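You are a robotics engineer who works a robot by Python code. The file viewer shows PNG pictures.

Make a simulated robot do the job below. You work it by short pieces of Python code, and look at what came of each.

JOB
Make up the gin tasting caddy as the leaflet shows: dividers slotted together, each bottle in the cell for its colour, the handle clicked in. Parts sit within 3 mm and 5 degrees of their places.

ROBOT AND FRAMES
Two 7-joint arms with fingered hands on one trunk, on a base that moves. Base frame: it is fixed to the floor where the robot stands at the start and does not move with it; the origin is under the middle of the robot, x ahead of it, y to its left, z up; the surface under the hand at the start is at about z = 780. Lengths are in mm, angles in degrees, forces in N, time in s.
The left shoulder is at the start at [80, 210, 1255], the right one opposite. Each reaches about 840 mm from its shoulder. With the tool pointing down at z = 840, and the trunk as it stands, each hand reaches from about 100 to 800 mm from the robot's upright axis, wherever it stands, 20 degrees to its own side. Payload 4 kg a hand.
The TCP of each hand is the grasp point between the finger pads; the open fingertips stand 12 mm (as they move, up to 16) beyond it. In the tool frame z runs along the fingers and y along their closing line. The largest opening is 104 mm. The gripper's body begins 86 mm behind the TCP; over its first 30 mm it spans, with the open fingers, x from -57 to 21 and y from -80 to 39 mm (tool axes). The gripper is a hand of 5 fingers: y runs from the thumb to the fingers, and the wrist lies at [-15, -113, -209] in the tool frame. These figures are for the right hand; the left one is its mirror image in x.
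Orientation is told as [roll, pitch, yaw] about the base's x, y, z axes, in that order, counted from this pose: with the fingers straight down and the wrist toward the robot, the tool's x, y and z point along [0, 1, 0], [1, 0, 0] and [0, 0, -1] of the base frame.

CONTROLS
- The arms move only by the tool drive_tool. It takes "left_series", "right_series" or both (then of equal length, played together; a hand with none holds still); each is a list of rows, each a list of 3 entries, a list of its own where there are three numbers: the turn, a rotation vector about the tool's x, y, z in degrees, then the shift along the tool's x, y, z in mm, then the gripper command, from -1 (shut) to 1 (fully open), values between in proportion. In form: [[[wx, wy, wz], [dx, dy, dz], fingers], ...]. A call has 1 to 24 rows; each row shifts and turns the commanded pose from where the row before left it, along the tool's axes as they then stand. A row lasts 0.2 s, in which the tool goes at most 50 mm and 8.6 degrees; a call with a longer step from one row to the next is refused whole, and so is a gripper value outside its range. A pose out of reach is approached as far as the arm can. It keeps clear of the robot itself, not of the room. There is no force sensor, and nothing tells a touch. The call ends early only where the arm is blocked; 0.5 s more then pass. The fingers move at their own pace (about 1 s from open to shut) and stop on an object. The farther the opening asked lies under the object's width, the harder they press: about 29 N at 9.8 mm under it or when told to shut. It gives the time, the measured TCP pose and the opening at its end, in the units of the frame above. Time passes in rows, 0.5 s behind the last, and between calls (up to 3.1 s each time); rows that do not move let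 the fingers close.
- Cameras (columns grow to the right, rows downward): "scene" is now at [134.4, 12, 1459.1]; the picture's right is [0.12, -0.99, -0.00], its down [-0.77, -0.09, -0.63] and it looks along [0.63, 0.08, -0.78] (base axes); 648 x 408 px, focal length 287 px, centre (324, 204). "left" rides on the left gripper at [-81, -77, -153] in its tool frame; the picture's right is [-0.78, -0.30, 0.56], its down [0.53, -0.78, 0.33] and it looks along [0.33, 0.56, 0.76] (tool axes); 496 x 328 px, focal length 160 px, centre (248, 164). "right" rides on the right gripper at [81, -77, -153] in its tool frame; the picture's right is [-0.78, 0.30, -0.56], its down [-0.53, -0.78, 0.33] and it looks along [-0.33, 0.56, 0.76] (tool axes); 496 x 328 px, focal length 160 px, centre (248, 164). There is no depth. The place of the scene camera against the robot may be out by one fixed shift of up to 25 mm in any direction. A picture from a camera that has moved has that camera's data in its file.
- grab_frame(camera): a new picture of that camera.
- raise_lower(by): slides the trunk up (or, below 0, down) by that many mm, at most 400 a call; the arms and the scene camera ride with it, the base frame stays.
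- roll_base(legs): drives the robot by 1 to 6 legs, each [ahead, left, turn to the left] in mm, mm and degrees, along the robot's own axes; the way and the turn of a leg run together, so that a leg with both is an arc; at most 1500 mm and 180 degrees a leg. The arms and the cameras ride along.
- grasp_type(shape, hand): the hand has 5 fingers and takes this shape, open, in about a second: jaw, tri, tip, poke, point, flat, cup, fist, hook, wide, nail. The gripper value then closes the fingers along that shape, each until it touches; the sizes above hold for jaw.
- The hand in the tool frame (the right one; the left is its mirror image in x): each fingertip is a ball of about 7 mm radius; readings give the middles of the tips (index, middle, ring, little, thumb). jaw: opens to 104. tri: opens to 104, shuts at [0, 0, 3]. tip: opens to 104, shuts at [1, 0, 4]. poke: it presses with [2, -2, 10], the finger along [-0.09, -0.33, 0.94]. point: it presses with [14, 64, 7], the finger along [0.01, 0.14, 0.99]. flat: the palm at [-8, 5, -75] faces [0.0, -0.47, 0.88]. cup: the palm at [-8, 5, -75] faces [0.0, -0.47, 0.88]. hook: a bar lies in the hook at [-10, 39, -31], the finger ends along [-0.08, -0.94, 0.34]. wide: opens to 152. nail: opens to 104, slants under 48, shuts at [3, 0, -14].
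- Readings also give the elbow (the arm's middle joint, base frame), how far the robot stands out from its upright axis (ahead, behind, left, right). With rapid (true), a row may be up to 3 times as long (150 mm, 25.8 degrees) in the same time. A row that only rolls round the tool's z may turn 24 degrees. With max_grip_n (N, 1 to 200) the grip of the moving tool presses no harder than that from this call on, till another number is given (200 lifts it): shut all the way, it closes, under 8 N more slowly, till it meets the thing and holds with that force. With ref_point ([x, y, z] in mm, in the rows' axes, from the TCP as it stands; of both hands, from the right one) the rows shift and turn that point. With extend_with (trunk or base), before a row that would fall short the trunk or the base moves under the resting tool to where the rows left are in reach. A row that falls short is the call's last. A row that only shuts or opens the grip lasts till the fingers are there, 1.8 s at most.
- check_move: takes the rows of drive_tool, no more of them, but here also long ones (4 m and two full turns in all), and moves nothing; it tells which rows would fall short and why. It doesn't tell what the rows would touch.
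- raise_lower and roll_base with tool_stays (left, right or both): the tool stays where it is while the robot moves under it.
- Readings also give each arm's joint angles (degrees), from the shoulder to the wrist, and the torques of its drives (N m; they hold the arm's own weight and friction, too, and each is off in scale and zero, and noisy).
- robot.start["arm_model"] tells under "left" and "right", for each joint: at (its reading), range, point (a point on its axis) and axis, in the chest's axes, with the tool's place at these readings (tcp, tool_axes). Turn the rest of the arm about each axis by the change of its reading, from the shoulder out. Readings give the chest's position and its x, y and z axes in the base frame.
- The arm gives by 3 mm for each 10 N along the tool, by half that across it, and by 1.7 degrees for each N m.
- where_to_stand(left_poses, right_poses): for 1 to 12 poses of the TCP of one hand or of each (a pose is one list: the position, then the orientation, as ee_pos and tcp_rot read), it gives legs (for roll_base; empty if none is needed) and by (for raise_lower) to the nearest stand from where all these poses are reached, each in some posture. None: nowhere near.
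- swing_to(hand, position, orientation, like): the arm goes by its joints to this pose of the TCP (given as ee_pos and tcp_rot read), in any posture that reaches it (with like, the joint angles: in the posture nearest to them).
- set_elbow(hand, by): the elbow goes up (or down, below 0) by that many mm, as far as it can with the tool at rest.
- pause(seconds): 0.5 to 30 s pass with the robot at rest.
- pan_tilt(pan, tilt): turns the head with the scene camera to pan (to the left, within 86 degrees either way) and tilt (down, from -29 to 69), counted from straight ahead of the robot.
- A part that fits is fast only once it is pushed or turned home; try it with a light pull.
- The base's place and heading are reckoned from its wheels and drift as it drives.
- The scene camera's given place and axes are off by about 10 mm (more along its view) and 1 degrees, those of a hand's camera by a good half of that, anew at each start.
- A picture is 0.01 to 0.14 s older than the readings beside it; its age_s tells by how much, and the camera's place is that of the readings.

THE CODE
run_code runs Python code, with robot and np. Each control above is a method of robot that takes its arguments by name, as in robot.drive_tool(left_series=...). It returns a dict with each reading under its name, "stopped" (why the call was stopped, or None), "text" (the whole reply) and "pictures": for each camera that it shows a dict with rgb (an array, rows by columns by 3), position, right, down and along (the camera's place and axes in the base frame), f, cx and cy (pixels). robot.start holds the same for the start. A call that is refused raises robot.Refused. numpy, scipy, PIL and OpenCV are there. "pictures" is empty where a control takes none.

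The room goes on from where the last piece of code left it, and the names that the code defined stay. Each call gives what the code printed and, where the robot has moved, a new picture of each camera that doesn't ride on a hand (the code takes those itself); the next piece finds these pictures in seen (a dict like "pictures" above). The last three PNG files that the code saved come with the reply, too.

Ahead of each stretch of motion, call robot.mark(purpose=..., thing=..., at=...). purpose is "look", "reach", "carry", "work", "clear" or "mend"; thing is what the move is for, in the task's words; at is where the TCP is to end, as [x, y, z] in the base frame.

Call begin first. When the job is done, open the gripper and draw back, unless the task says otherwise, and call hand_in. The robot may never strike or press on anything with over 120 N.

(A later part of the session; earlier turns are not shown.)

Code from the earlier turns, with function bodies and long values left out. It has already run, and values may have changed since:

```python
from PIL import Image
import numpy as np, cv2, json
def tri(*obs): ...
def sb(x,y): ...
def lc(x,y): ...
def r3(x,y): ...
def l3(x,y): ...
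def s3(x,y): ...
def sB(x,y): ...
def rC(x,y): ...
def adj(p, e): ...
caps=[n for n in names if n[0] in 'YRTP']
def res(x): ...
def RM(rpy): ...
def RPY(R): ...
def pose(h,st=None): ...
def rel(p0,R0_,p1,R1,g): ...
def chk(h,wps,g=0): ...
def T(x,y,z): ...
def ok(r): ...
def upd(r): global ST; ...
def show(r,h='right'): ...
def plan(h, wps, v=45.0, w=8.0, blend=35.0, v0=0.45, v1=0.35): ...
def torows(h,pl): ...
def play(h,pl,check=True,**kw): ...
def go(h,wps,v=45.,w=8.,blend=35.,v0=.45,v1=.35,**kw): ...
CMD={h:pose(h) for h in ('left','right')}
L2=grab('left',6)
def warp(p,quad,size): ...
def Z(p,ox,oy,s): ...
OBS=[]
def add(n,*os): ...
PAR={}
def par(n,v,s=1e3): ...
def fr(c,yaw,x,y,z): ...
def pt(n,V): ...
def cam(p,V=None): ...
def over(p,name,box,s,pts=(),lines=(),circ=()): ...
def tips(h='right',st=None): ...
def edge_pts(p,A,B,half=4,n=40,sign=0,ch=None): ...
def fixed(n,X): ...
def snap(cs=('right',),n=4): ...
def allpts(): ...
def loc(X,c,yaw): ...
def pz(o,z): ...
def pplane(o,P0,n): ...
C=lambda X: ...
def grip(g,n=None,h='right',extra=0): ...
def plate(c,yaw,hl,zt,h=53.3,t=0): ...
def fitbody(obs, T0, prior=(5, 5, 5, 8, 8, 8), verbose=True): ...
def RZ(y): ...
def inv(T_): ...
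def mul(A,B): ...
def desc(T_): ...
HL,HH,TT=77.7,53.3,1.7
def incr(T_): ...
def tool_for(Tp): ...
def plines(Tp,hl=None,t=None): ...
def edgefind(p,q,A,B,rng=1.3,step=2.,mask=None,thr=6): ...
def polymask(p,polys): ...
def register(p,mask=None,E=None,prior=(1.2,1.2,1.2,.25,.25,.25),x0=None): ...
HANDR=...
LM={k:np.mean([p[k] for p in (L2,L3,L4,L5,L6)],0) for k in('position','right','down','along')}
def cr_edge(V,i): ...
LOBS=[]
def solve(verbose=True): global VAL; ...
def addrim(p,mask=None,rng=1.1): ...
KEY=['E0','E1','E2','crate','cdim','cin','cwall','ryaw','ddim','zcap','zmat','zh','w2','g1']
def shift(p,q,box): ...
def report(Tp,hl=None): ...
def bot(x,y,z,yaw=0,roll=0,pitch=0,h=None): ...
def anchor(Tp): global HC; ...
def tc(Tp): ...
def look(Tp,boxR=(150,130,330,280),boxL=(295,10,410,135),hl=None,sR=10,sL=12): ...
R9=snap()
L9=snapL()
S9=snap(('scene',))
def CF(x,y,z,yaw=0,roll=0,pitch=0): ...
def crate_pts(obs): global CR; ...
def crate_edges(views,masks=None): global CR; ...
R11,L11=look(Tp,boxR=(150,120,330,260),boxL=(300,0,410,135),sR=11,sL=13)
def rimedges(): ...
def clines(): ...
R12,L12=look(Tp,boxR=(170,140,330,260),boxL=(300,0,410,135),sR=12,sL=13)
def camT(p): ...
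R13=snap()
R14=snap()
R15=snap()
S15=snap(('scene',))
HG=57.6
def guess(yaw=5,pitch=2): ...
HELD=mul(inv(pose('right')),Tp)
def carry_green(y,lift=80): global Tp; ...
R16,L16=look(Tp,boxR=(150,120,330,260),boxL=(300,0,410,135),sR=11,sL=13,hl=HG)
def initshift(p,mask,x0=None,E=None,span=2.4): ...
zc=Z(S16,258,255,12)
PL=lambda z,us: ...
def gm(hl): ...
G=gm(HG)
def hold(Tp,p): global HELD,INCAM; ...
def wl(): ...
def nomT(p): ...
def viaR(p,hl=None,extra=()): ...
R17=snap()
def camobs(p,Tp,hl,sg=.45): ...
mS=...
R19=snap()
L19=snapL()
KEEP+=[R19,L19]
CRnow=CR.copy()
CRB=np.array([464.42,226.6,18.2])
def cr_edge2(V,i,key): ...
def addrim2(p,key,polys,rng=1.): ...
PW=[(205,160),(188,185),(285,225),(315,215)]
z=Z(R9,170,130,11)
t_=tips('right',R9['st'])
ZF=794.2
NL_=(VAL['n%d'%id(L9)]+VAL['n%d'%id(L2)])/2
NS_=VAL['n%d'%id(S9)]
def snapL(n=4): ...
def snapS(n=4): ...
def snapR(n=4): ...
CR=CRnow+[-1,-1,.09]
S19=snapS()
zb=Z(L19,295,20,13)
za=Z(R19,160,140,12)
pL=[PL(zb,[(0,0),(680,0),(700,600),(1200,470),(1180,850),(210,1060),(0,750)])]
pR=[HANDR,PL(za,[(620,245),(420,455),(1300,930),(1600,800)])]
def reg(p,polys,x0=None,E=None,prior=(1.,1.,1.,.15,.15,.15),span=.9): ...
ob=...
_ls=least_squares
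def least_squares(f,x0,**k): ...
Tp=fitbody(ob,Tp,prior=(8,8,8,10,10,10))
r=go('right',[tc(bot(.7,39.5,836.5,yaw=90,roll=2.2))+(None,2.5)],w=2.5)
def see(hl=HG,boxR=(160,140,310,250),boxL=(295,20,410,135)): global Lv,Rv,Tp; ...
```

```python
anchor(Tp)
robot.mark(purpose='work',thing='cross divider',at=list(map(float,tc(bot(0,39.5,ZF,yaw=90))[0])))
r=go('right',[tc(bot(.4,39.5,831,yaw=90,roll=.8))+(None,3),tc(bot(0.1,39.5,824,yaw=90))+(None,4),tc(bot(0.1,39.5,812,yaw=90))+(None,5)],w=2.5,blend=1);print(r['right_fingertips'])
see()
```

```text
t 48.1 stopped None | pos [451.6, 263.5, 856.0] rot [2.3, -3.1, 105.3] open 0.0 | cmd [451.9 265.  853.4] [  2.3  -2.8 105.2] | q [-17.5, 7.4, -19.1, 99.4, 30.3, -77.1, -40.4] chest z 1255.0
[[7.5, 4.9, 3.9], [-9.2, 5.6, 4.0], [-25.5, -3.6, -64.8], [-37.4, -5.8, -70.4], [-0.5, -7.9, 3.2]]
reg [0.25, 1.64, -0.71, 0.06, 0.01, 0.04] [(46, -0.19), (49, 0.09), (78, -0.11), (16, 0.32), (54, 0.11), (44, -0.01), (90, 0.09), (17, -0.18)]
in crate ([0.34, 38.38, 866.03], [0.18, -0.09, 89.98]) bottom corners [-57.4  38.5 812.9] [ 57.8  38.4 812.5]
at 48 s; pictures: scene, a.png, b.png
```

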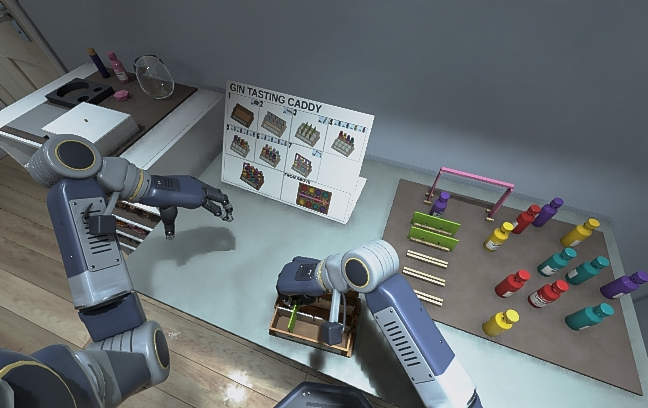

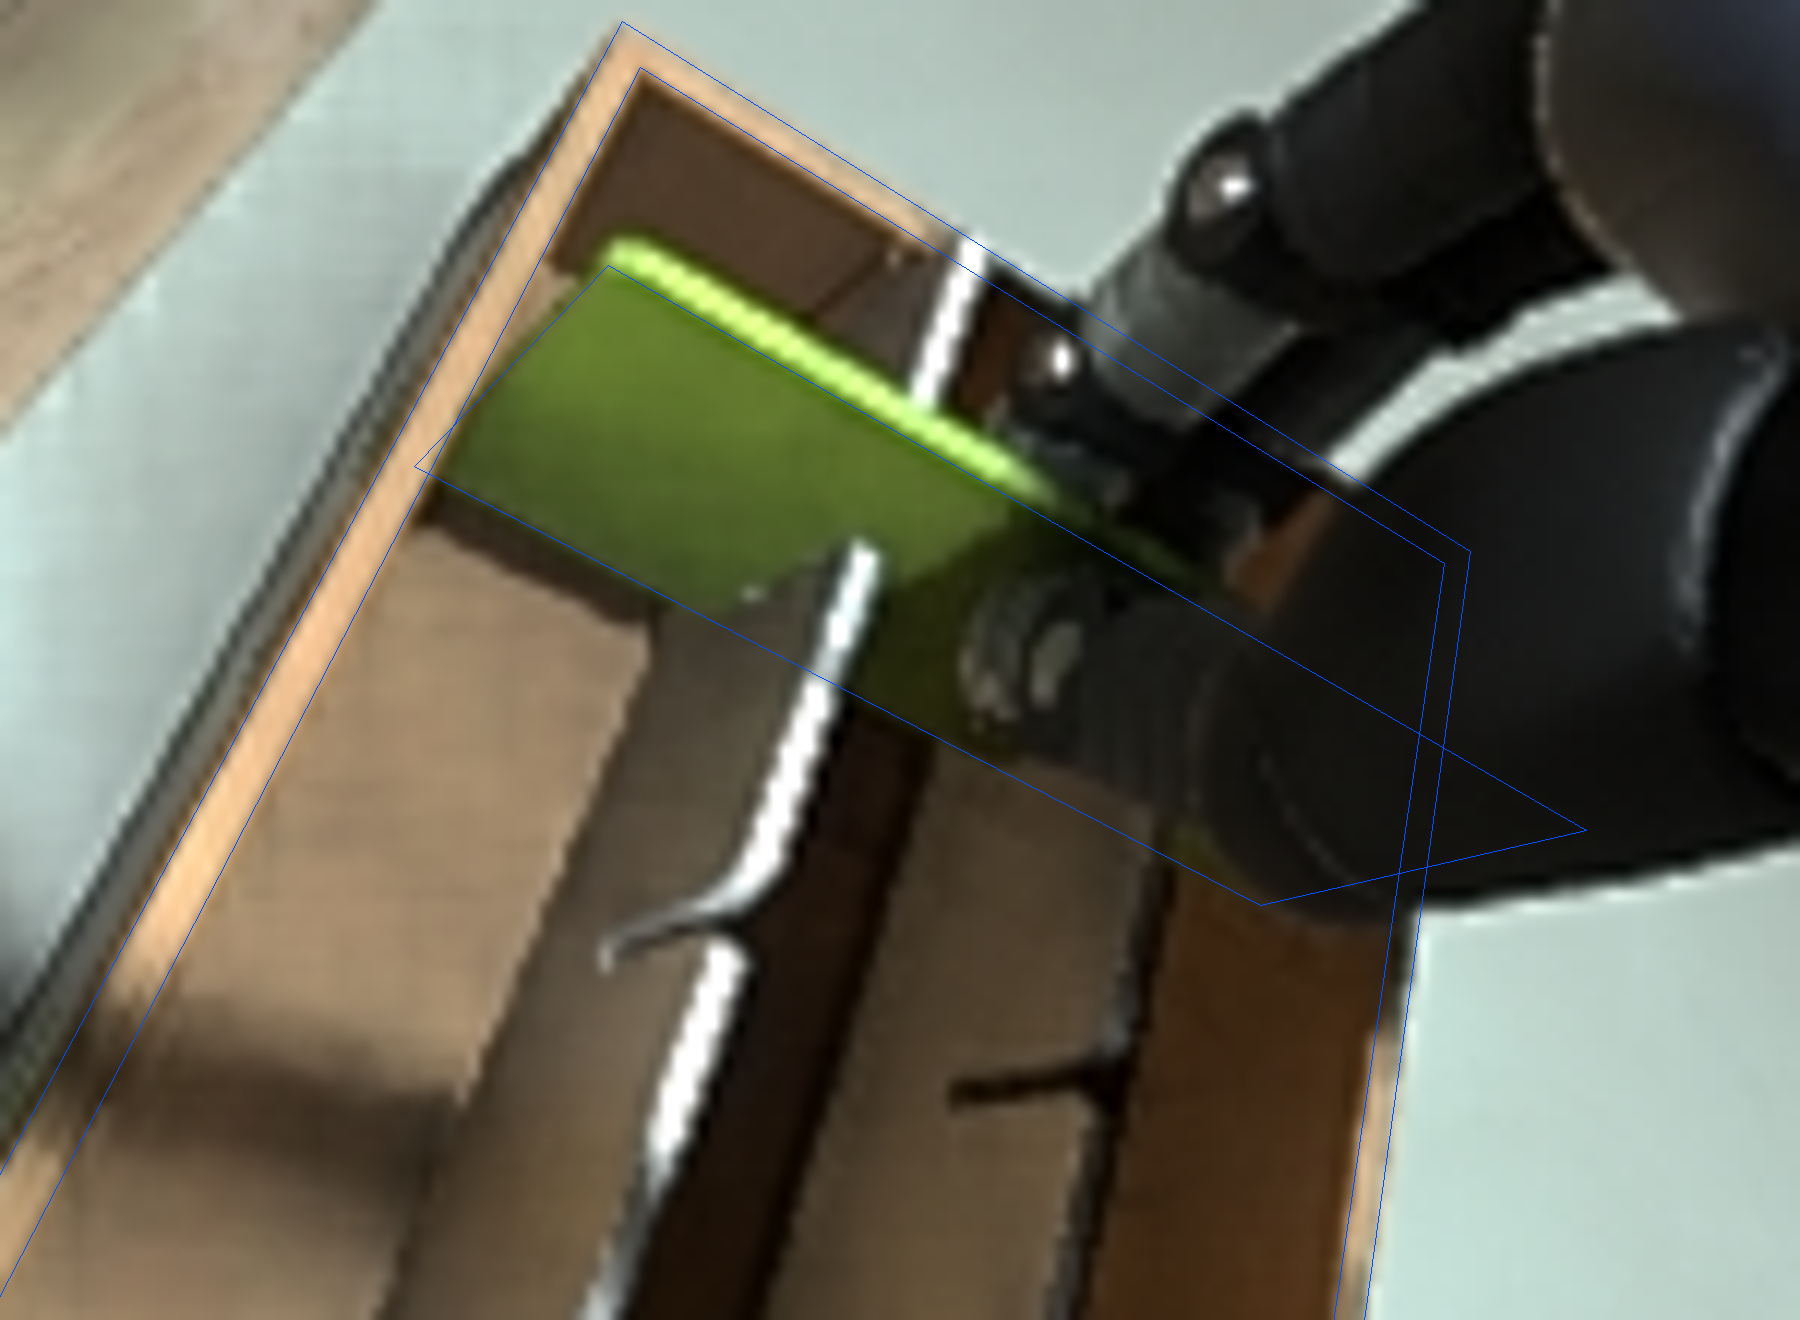

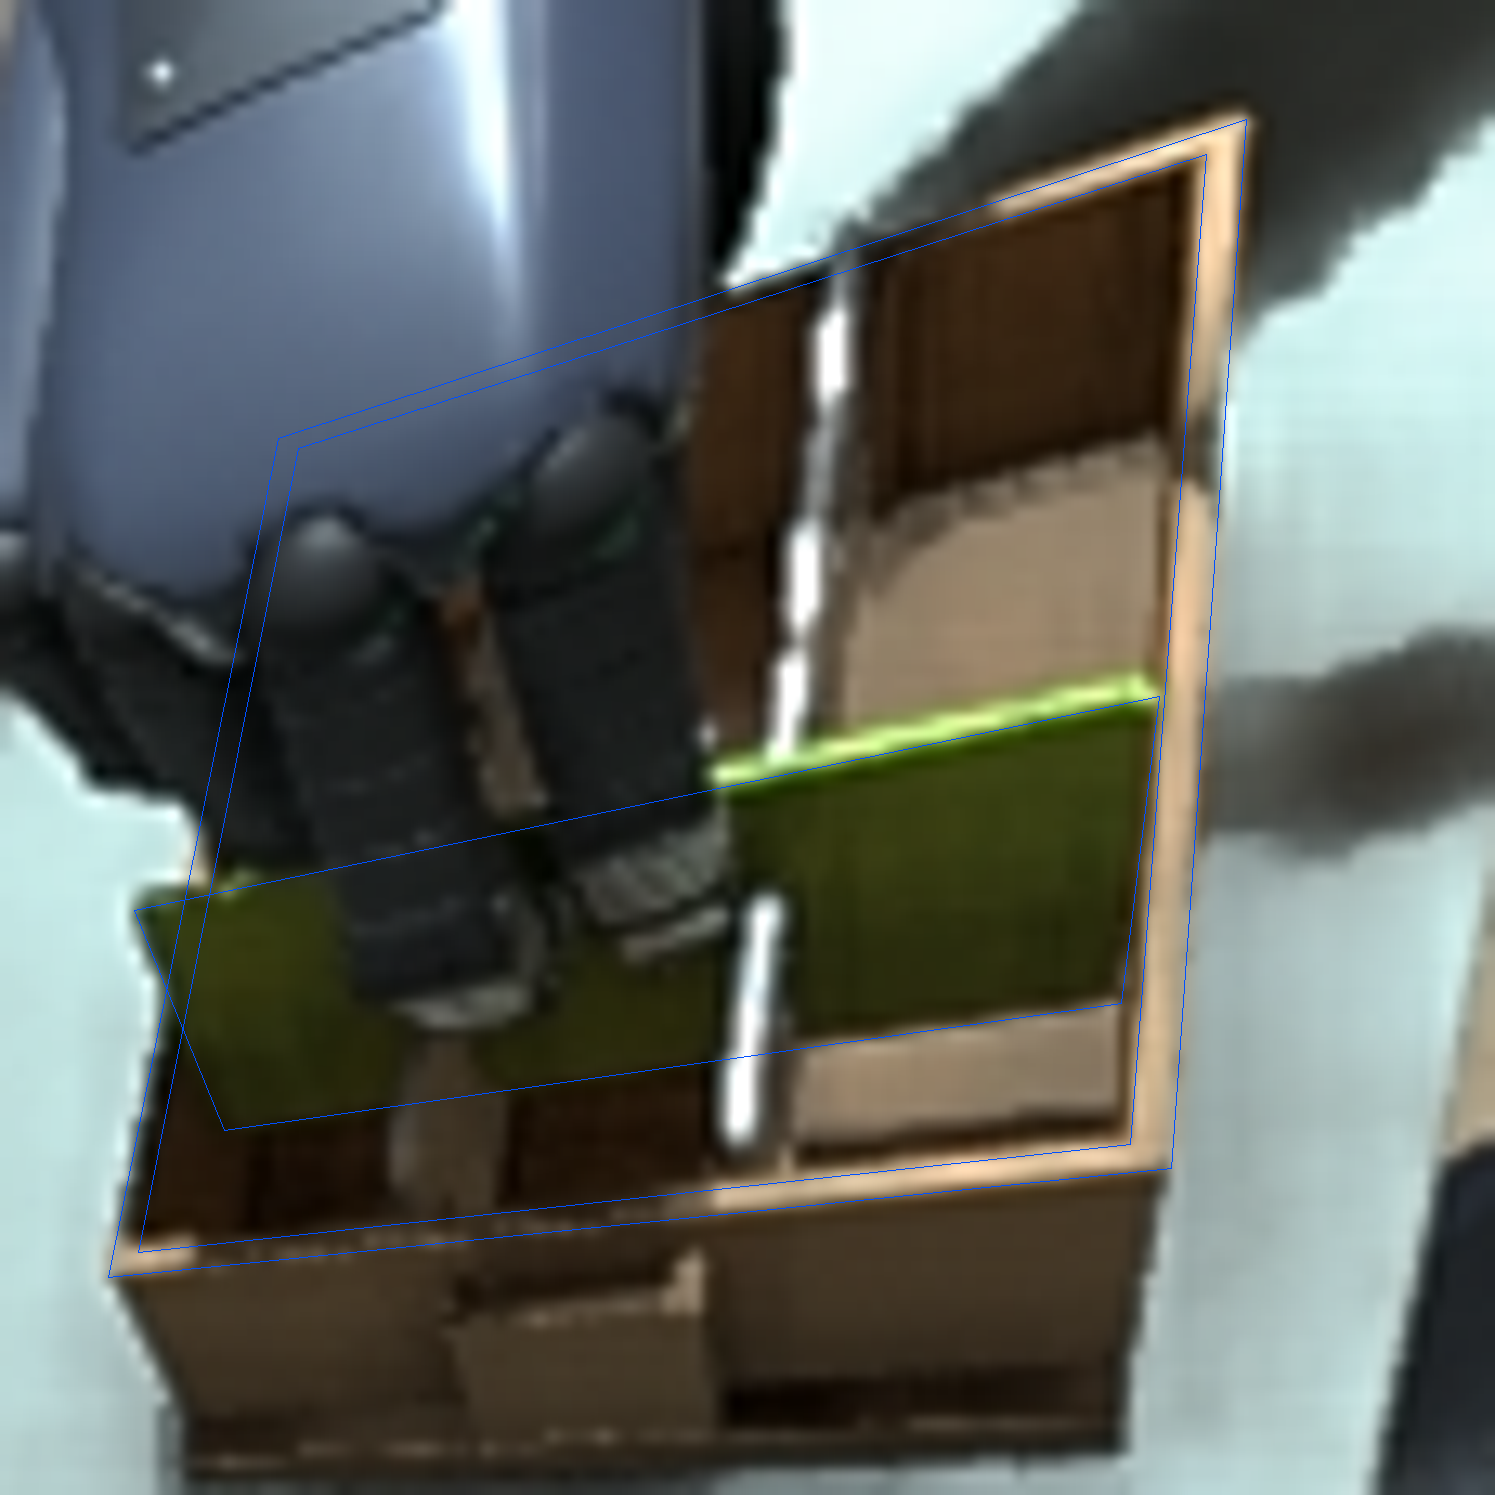

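```python
anchor(Tp)
r=go('right',[tc(bot(0.1,39.1,ZF-.3,yaw=90))+(None,6)]);print(r['right_fingertips'])
see(boxR=(160,125,310,235))
```

```text
t 49.3 stopped None | pos [451.0, 264.0, 836.4] rot [2.3, -2.9, 105.3] open 0.0 | cmd [451.5 265.6 834.5] [  2.1  -2.8 105.2] | q [-17.5, 6.3, -19.2, 96.8, 30.4, -73.9, -42.3] chest z 1255.0
[[7.5, 4.9, 3.9], [-9.2, 5.6, 4.0], [-25.5, -3.6, -64.8], [-37.4, -5.8, -70.4], [-0.5, -7.9, 3.2]]
reg [1.24, 1.12, -1.11, -0.0, 0.1, 0.06] [(46, -0.08), (29, 0.14), (83, -0.1), (18, 0.27), (54, 0.01), (17, -0.26), (94, 0.1), (20, -0.28)]
in crate ([0.11, 39.62, 847.72], [0.32, -0.04, 89.98]) bottom corners [-57.8  39.7 794.7] [ 57.4  39.6 794.1]
at 49 s; pictures: scene, a.png, b.png
```

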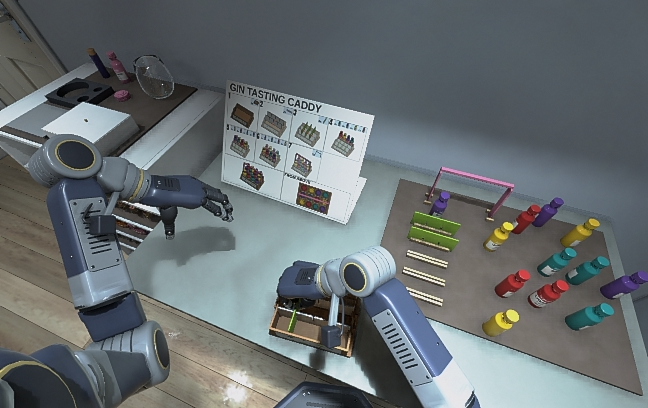

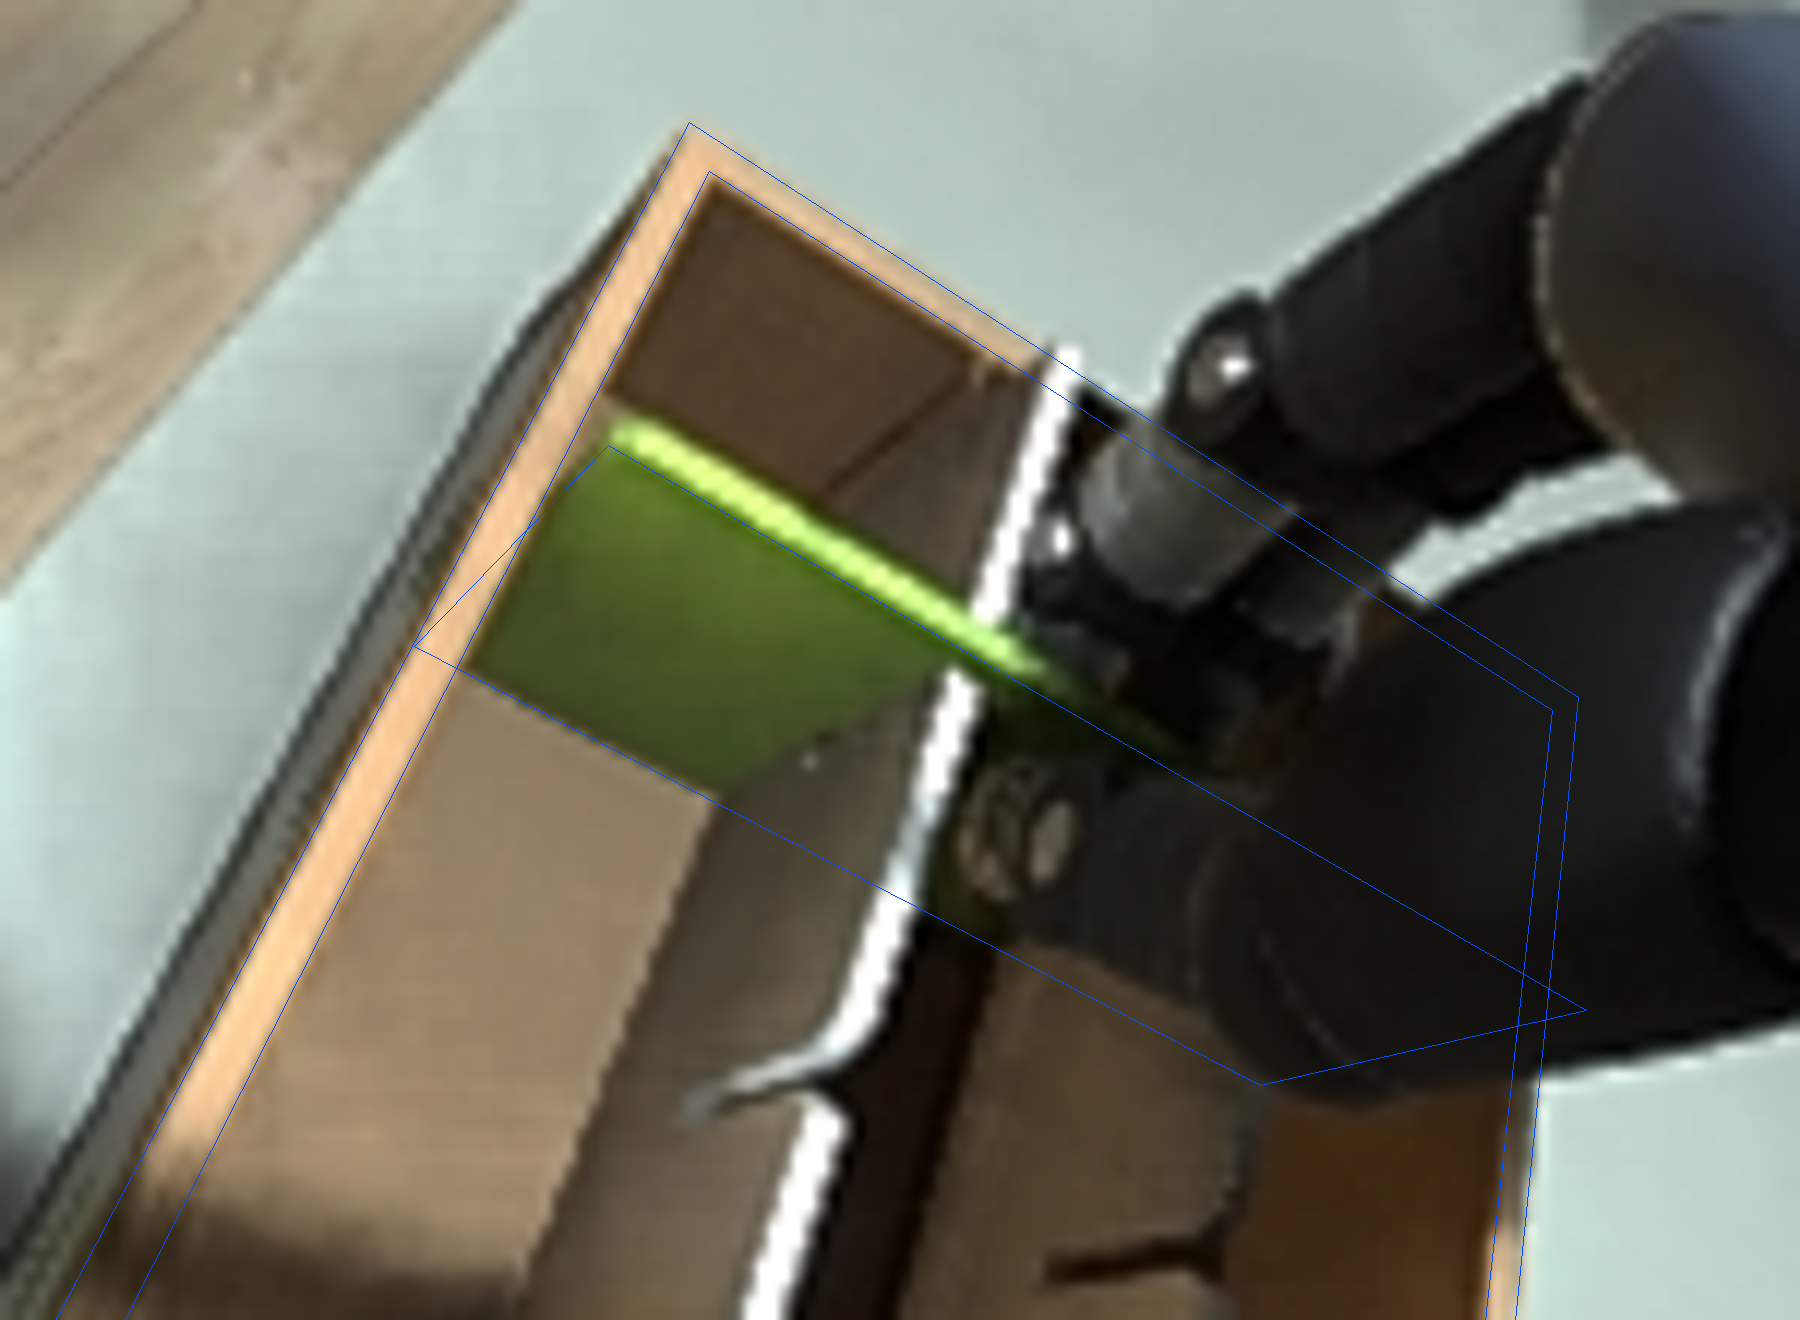

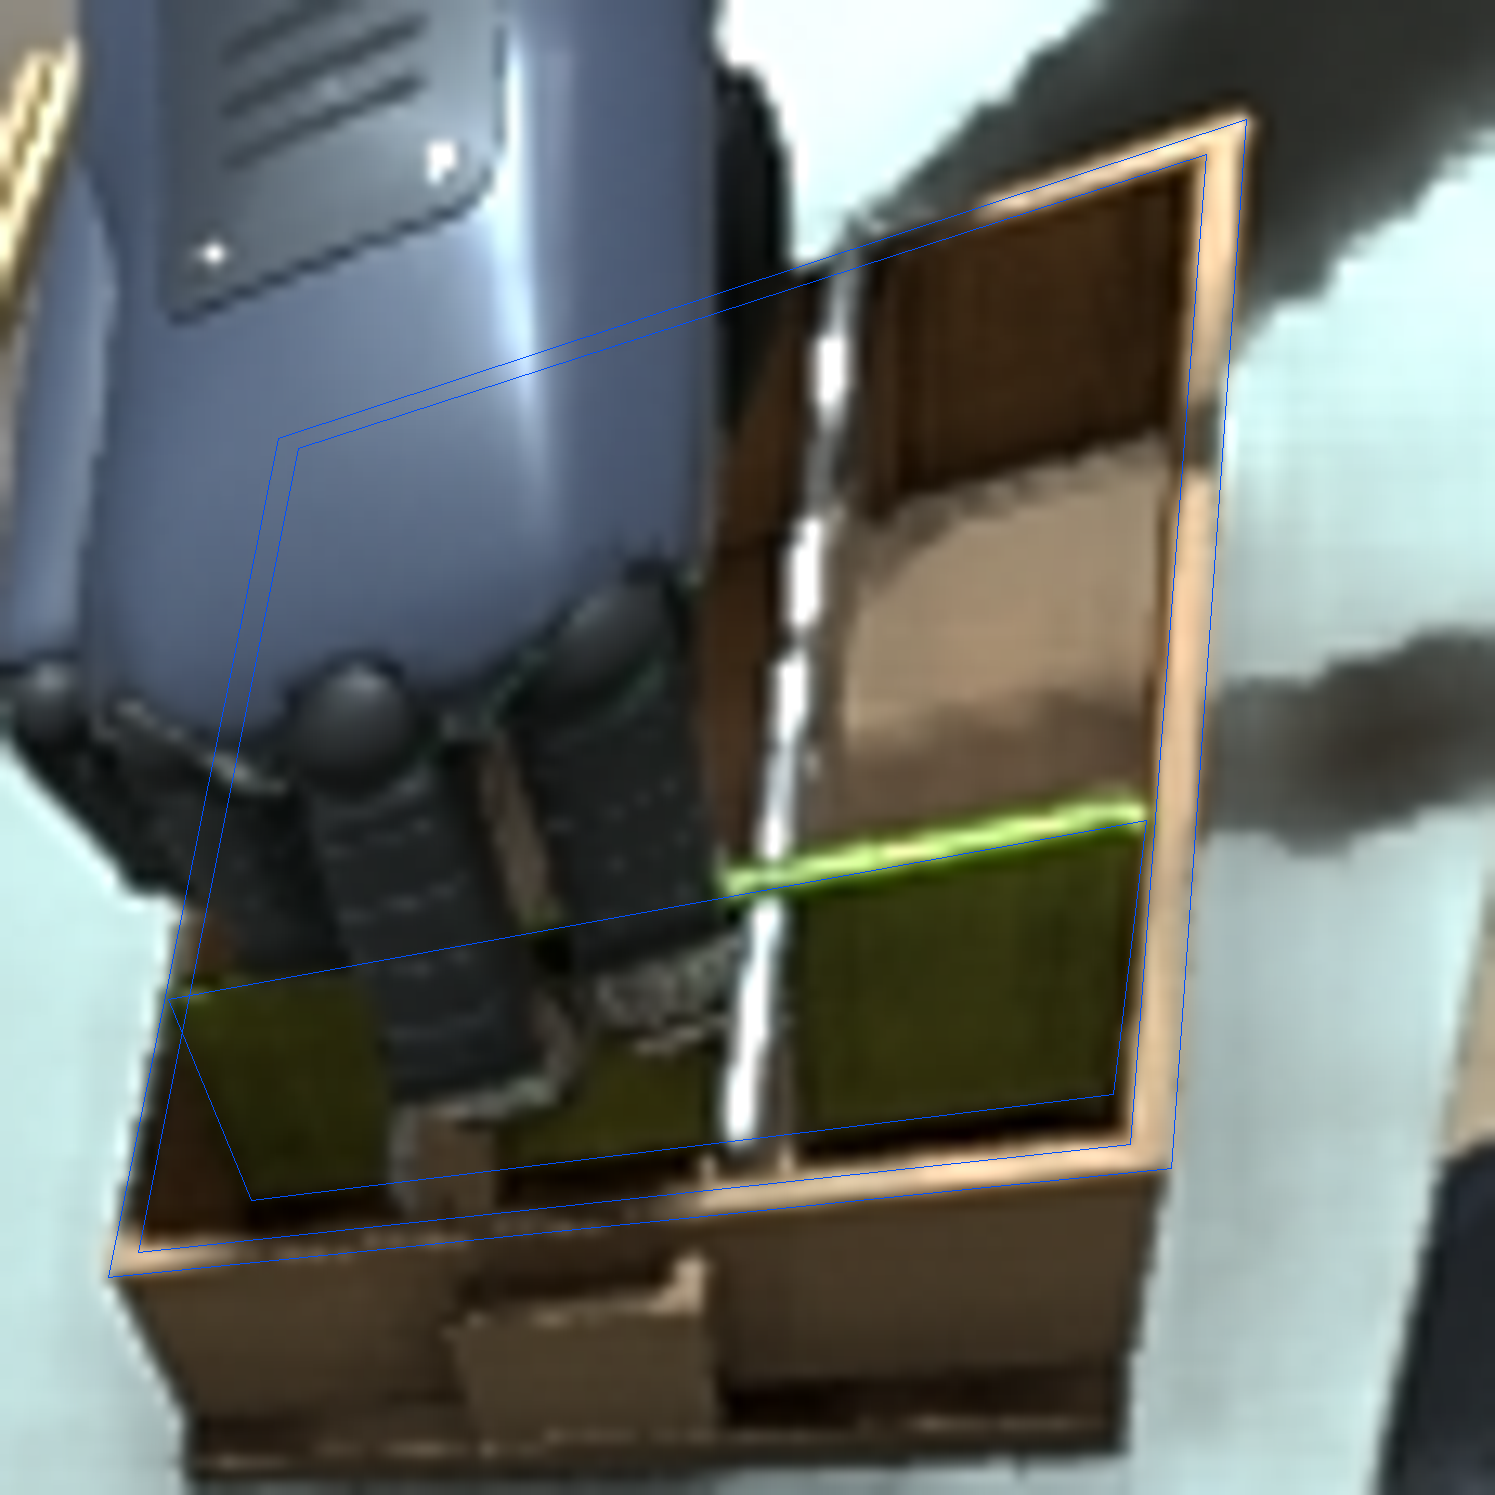

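```python
ry=VAL['ryaw'][0];Rg=RM((0,0,ry))
def release_and_fetch(d):
    robot.mark(purpose='clear',thing='cross divider',at=list(map(float,CMD['right'][0]+[0,0,45])))
    grip(-0.72)
    g_=fr(VAL[d],ry,0,-.5,834)
    robot.mark(purpose='reach',thing='cross divider',at=list(map(float,g_)))
    r=go('right',[(CMD['right'][0]+[0,0,30],None,None,20),(CMD['right'][0]+[0,0,55],None,None,30),(g_+[0,0,52],Rg,-.6),(g_,Rg,None,20)],blend=22,w=8.3)
    print(loc(pose('right')[0],VAL[d],ry))
release_and_fetch('g2')
Rv=snapR();Lv=snapL();Sv=snapS()
crate_edges([Lv,Sv])
Tp=fr(VAL['g2'],ry,0,0,VAL['ddim'][2]),RZ(ry)
over(Rv,'b.png',(170,130,330,240),8,lines=plines(Tp,HG),circ=[(x,7) for x in tips()[[0,1,4]]])
def both(name,lines=(),pts=(),s=9):
    A=over(Lv,None,(300,10,400,135),s,lines=list(lines)+clines(),pts=pts);B=over(Sv,None,(258,245,370,370),s,lines=list(lines)+clines(),pts=pts)
    Image.fromarray(np.hstack([np.array(A),np.array(B)])).save(name)
both('c.png')
```

```text
t 50.8 stopped None | pos [451.2, 263.7, 835.9] rot [2.3, -2.9, 105.3] open 14.2 | cmd [451.5 265.6 834.5] [  2.1  -2.8 105.2] | q [-17.5, 6.2, -19.1, 96.8, 30.4, -73.8, -42.4] chest z 1255.0
[[7.7, 13.9, 3.8], [-8.8, 14.1, 3.8], [-25.0, -6.7, -58.3], [-37.1, -8.0, -61.7], [0.7, -15.4, 2.9]]
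t 54.8 stopped None | pos [776.9, 72.9, 833.8] rot [0.0, 0.1, 11.4] open 19.2 | cmd [777.4  74.7 834. ] [ 0.   0.  11.3] | q [-0.1, 13.6, 0.6, 89.2, -9.3, -66.8, 15.2] chest z 1255.0
[ -0.9  -2.2 833.8]
crate [464.79, 226.68, 17.48] n 454 med px 0.12
at 55 s; pictures: scene, b.png, c.png
```

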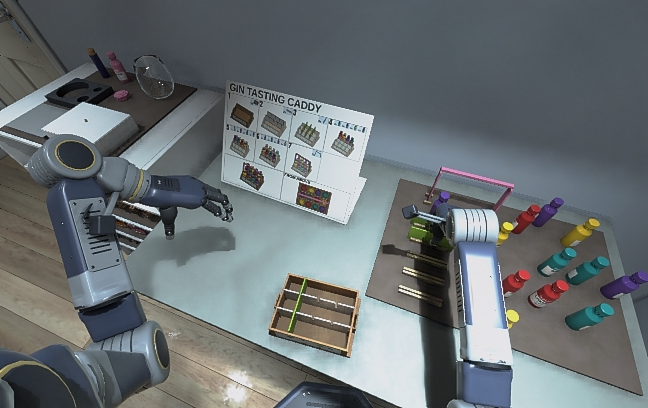

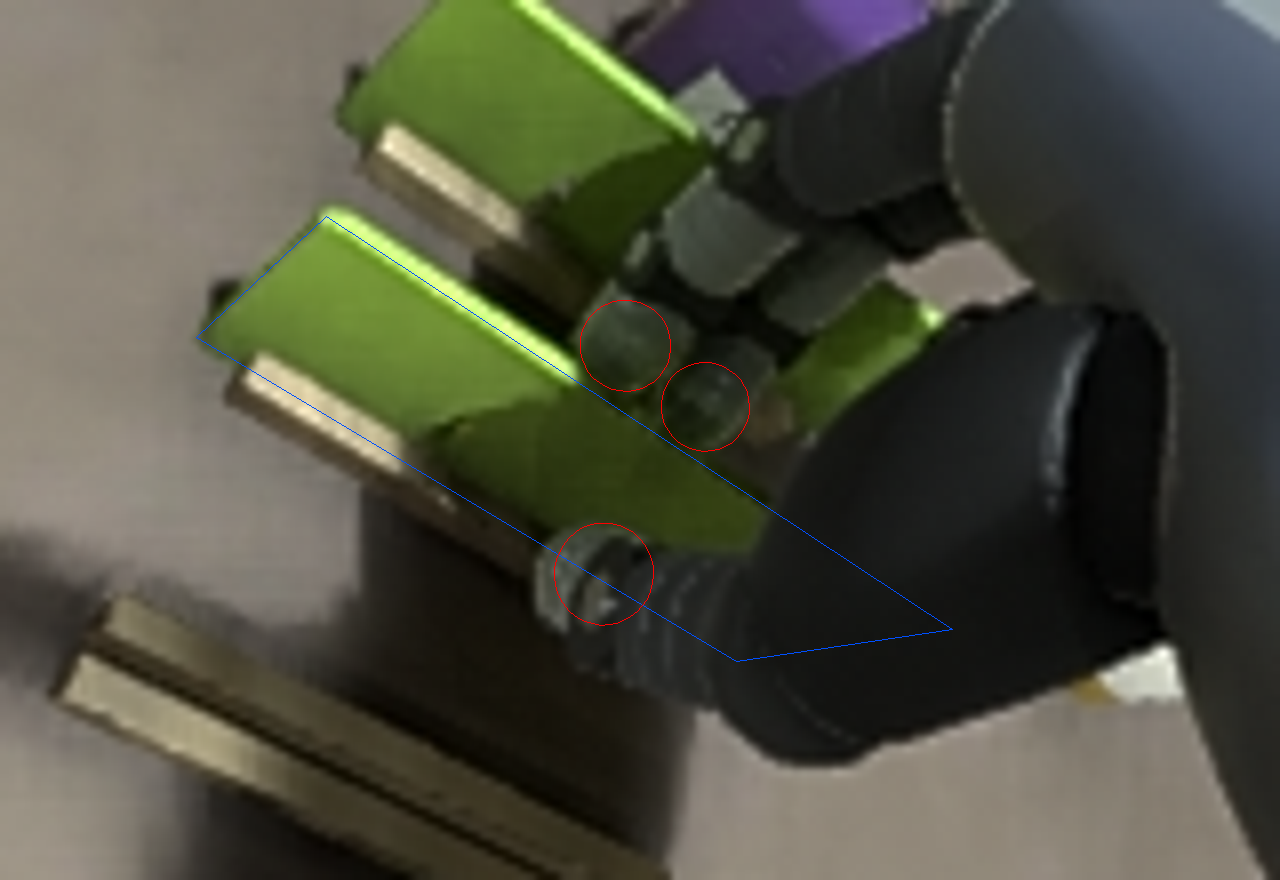

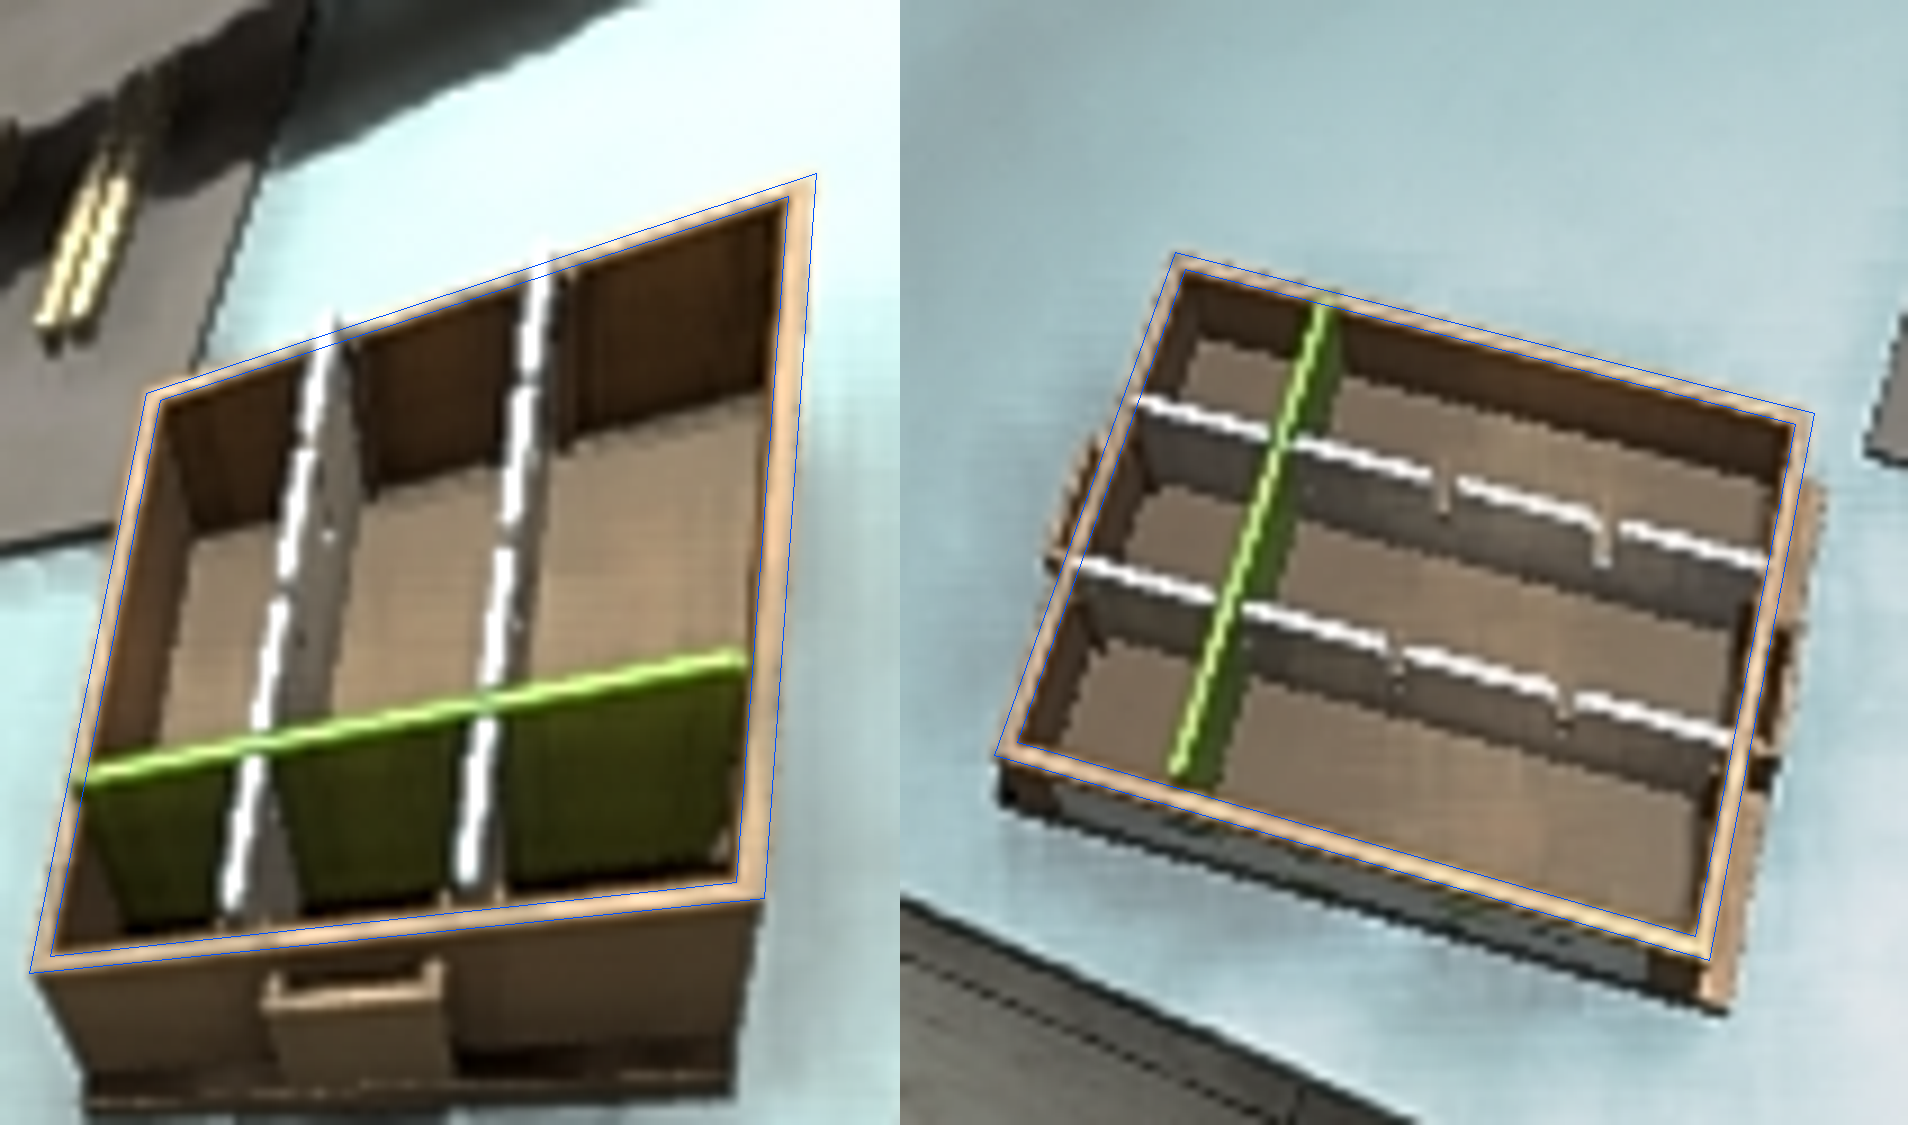

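```python
r=go('right',[(CMD['right'][0]+fr((0,0),ry,.3,1.2,0),None,-1)],max_grip_n=8)
if r['right_opening']>1: r=grip(-1,8)
print(r['right_fingertips'])
Tp=guess(1.5,3);anchor(Tp);HELD=mul(inv(pose('right')),Tp)
carry_green(0)
def see3(hl=HG):
    global Rv,Lv,Sv,za,zb,zc
    Rv=snapR();Lv=snapL();Sv=snapS();za=Z(Rv,160,140,12);zb=Z(Lv,295,10,13);zc=Z(Sv,258,265,12)
    over(Rv,'a.png',(160,140,310,250),12,lines=plines(Tp,hl)+clines());over(Lv,'b.png',(295,10,410,135),13,lines=plines(Tp,hl,-TT)+clines());over(Sv,'c.png',(258,265,370,370),12,lines=plines(Tp,hl)+clines())
see3()
```

```text
t 55.5 stopped None | pos [777.3, 74.3, 833.8] rot [0.0, 0.0, 11.5] open 6.2 | cmd [777.5  75.9 834. ] [ 0.   0.  11.3] | q [-0.3, 13.7, 0.5, 89.1, -9.5, -66.9, 15.4] chest z 1255.0
t 56.3 stopped None | pos [777.5, 74.4, 833.8] rot [0.0, 0.0, 11.5] open 1.1 | cmd [777.5  75.9 834. ] [ 0.   0.  11.3] | q [-0.3, 13.7, 0.5, 89.1, -9.5, -66.8, 15.4] chest z 1255.0
[[9.5, 6.2, 3.3], [-8.4, 5.8, 3.5], [-24.9, -6.7, -58.3], [-35.7, -7.3, -65.5], [0.0, -7.6, 1.7]]
[[9.5, 6.2, 3.3], [-8.4, 5.8, 3.5], [-24.9, -6.7, -58.3], [-35.7, -7.3, -65.5], [0.0, -7.6, 1.7]]
t 60.0 stopped None | pos [462.7, 227.5, 898.3] rot [0.5, -2.9, 106.0] open 0.0 | cmd [462.7 228.4 898. ] [  0.1  -3.  105.8] | q [-14.2, 5.6, -16.8, 110.4, 30.6, -87.0, -42.1] chest z 1255.0
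[[9.5, 6.2, 3.3], [-8.8, 5.2, 3.9], [-24.7, -4.0, -65.8], [-36.7, -4.5, -70.8], [-0.7, -8.4, 3.5]]
in crate ([-1.73, -0.52, 906.82], [0.42, 0.09, 90.05]) bottom corners [-59.7  -0.6 853.9] [ 55.5  -0.6 853.1]
at 60 s; pictures: scene, a.png, b.png, c.png
```

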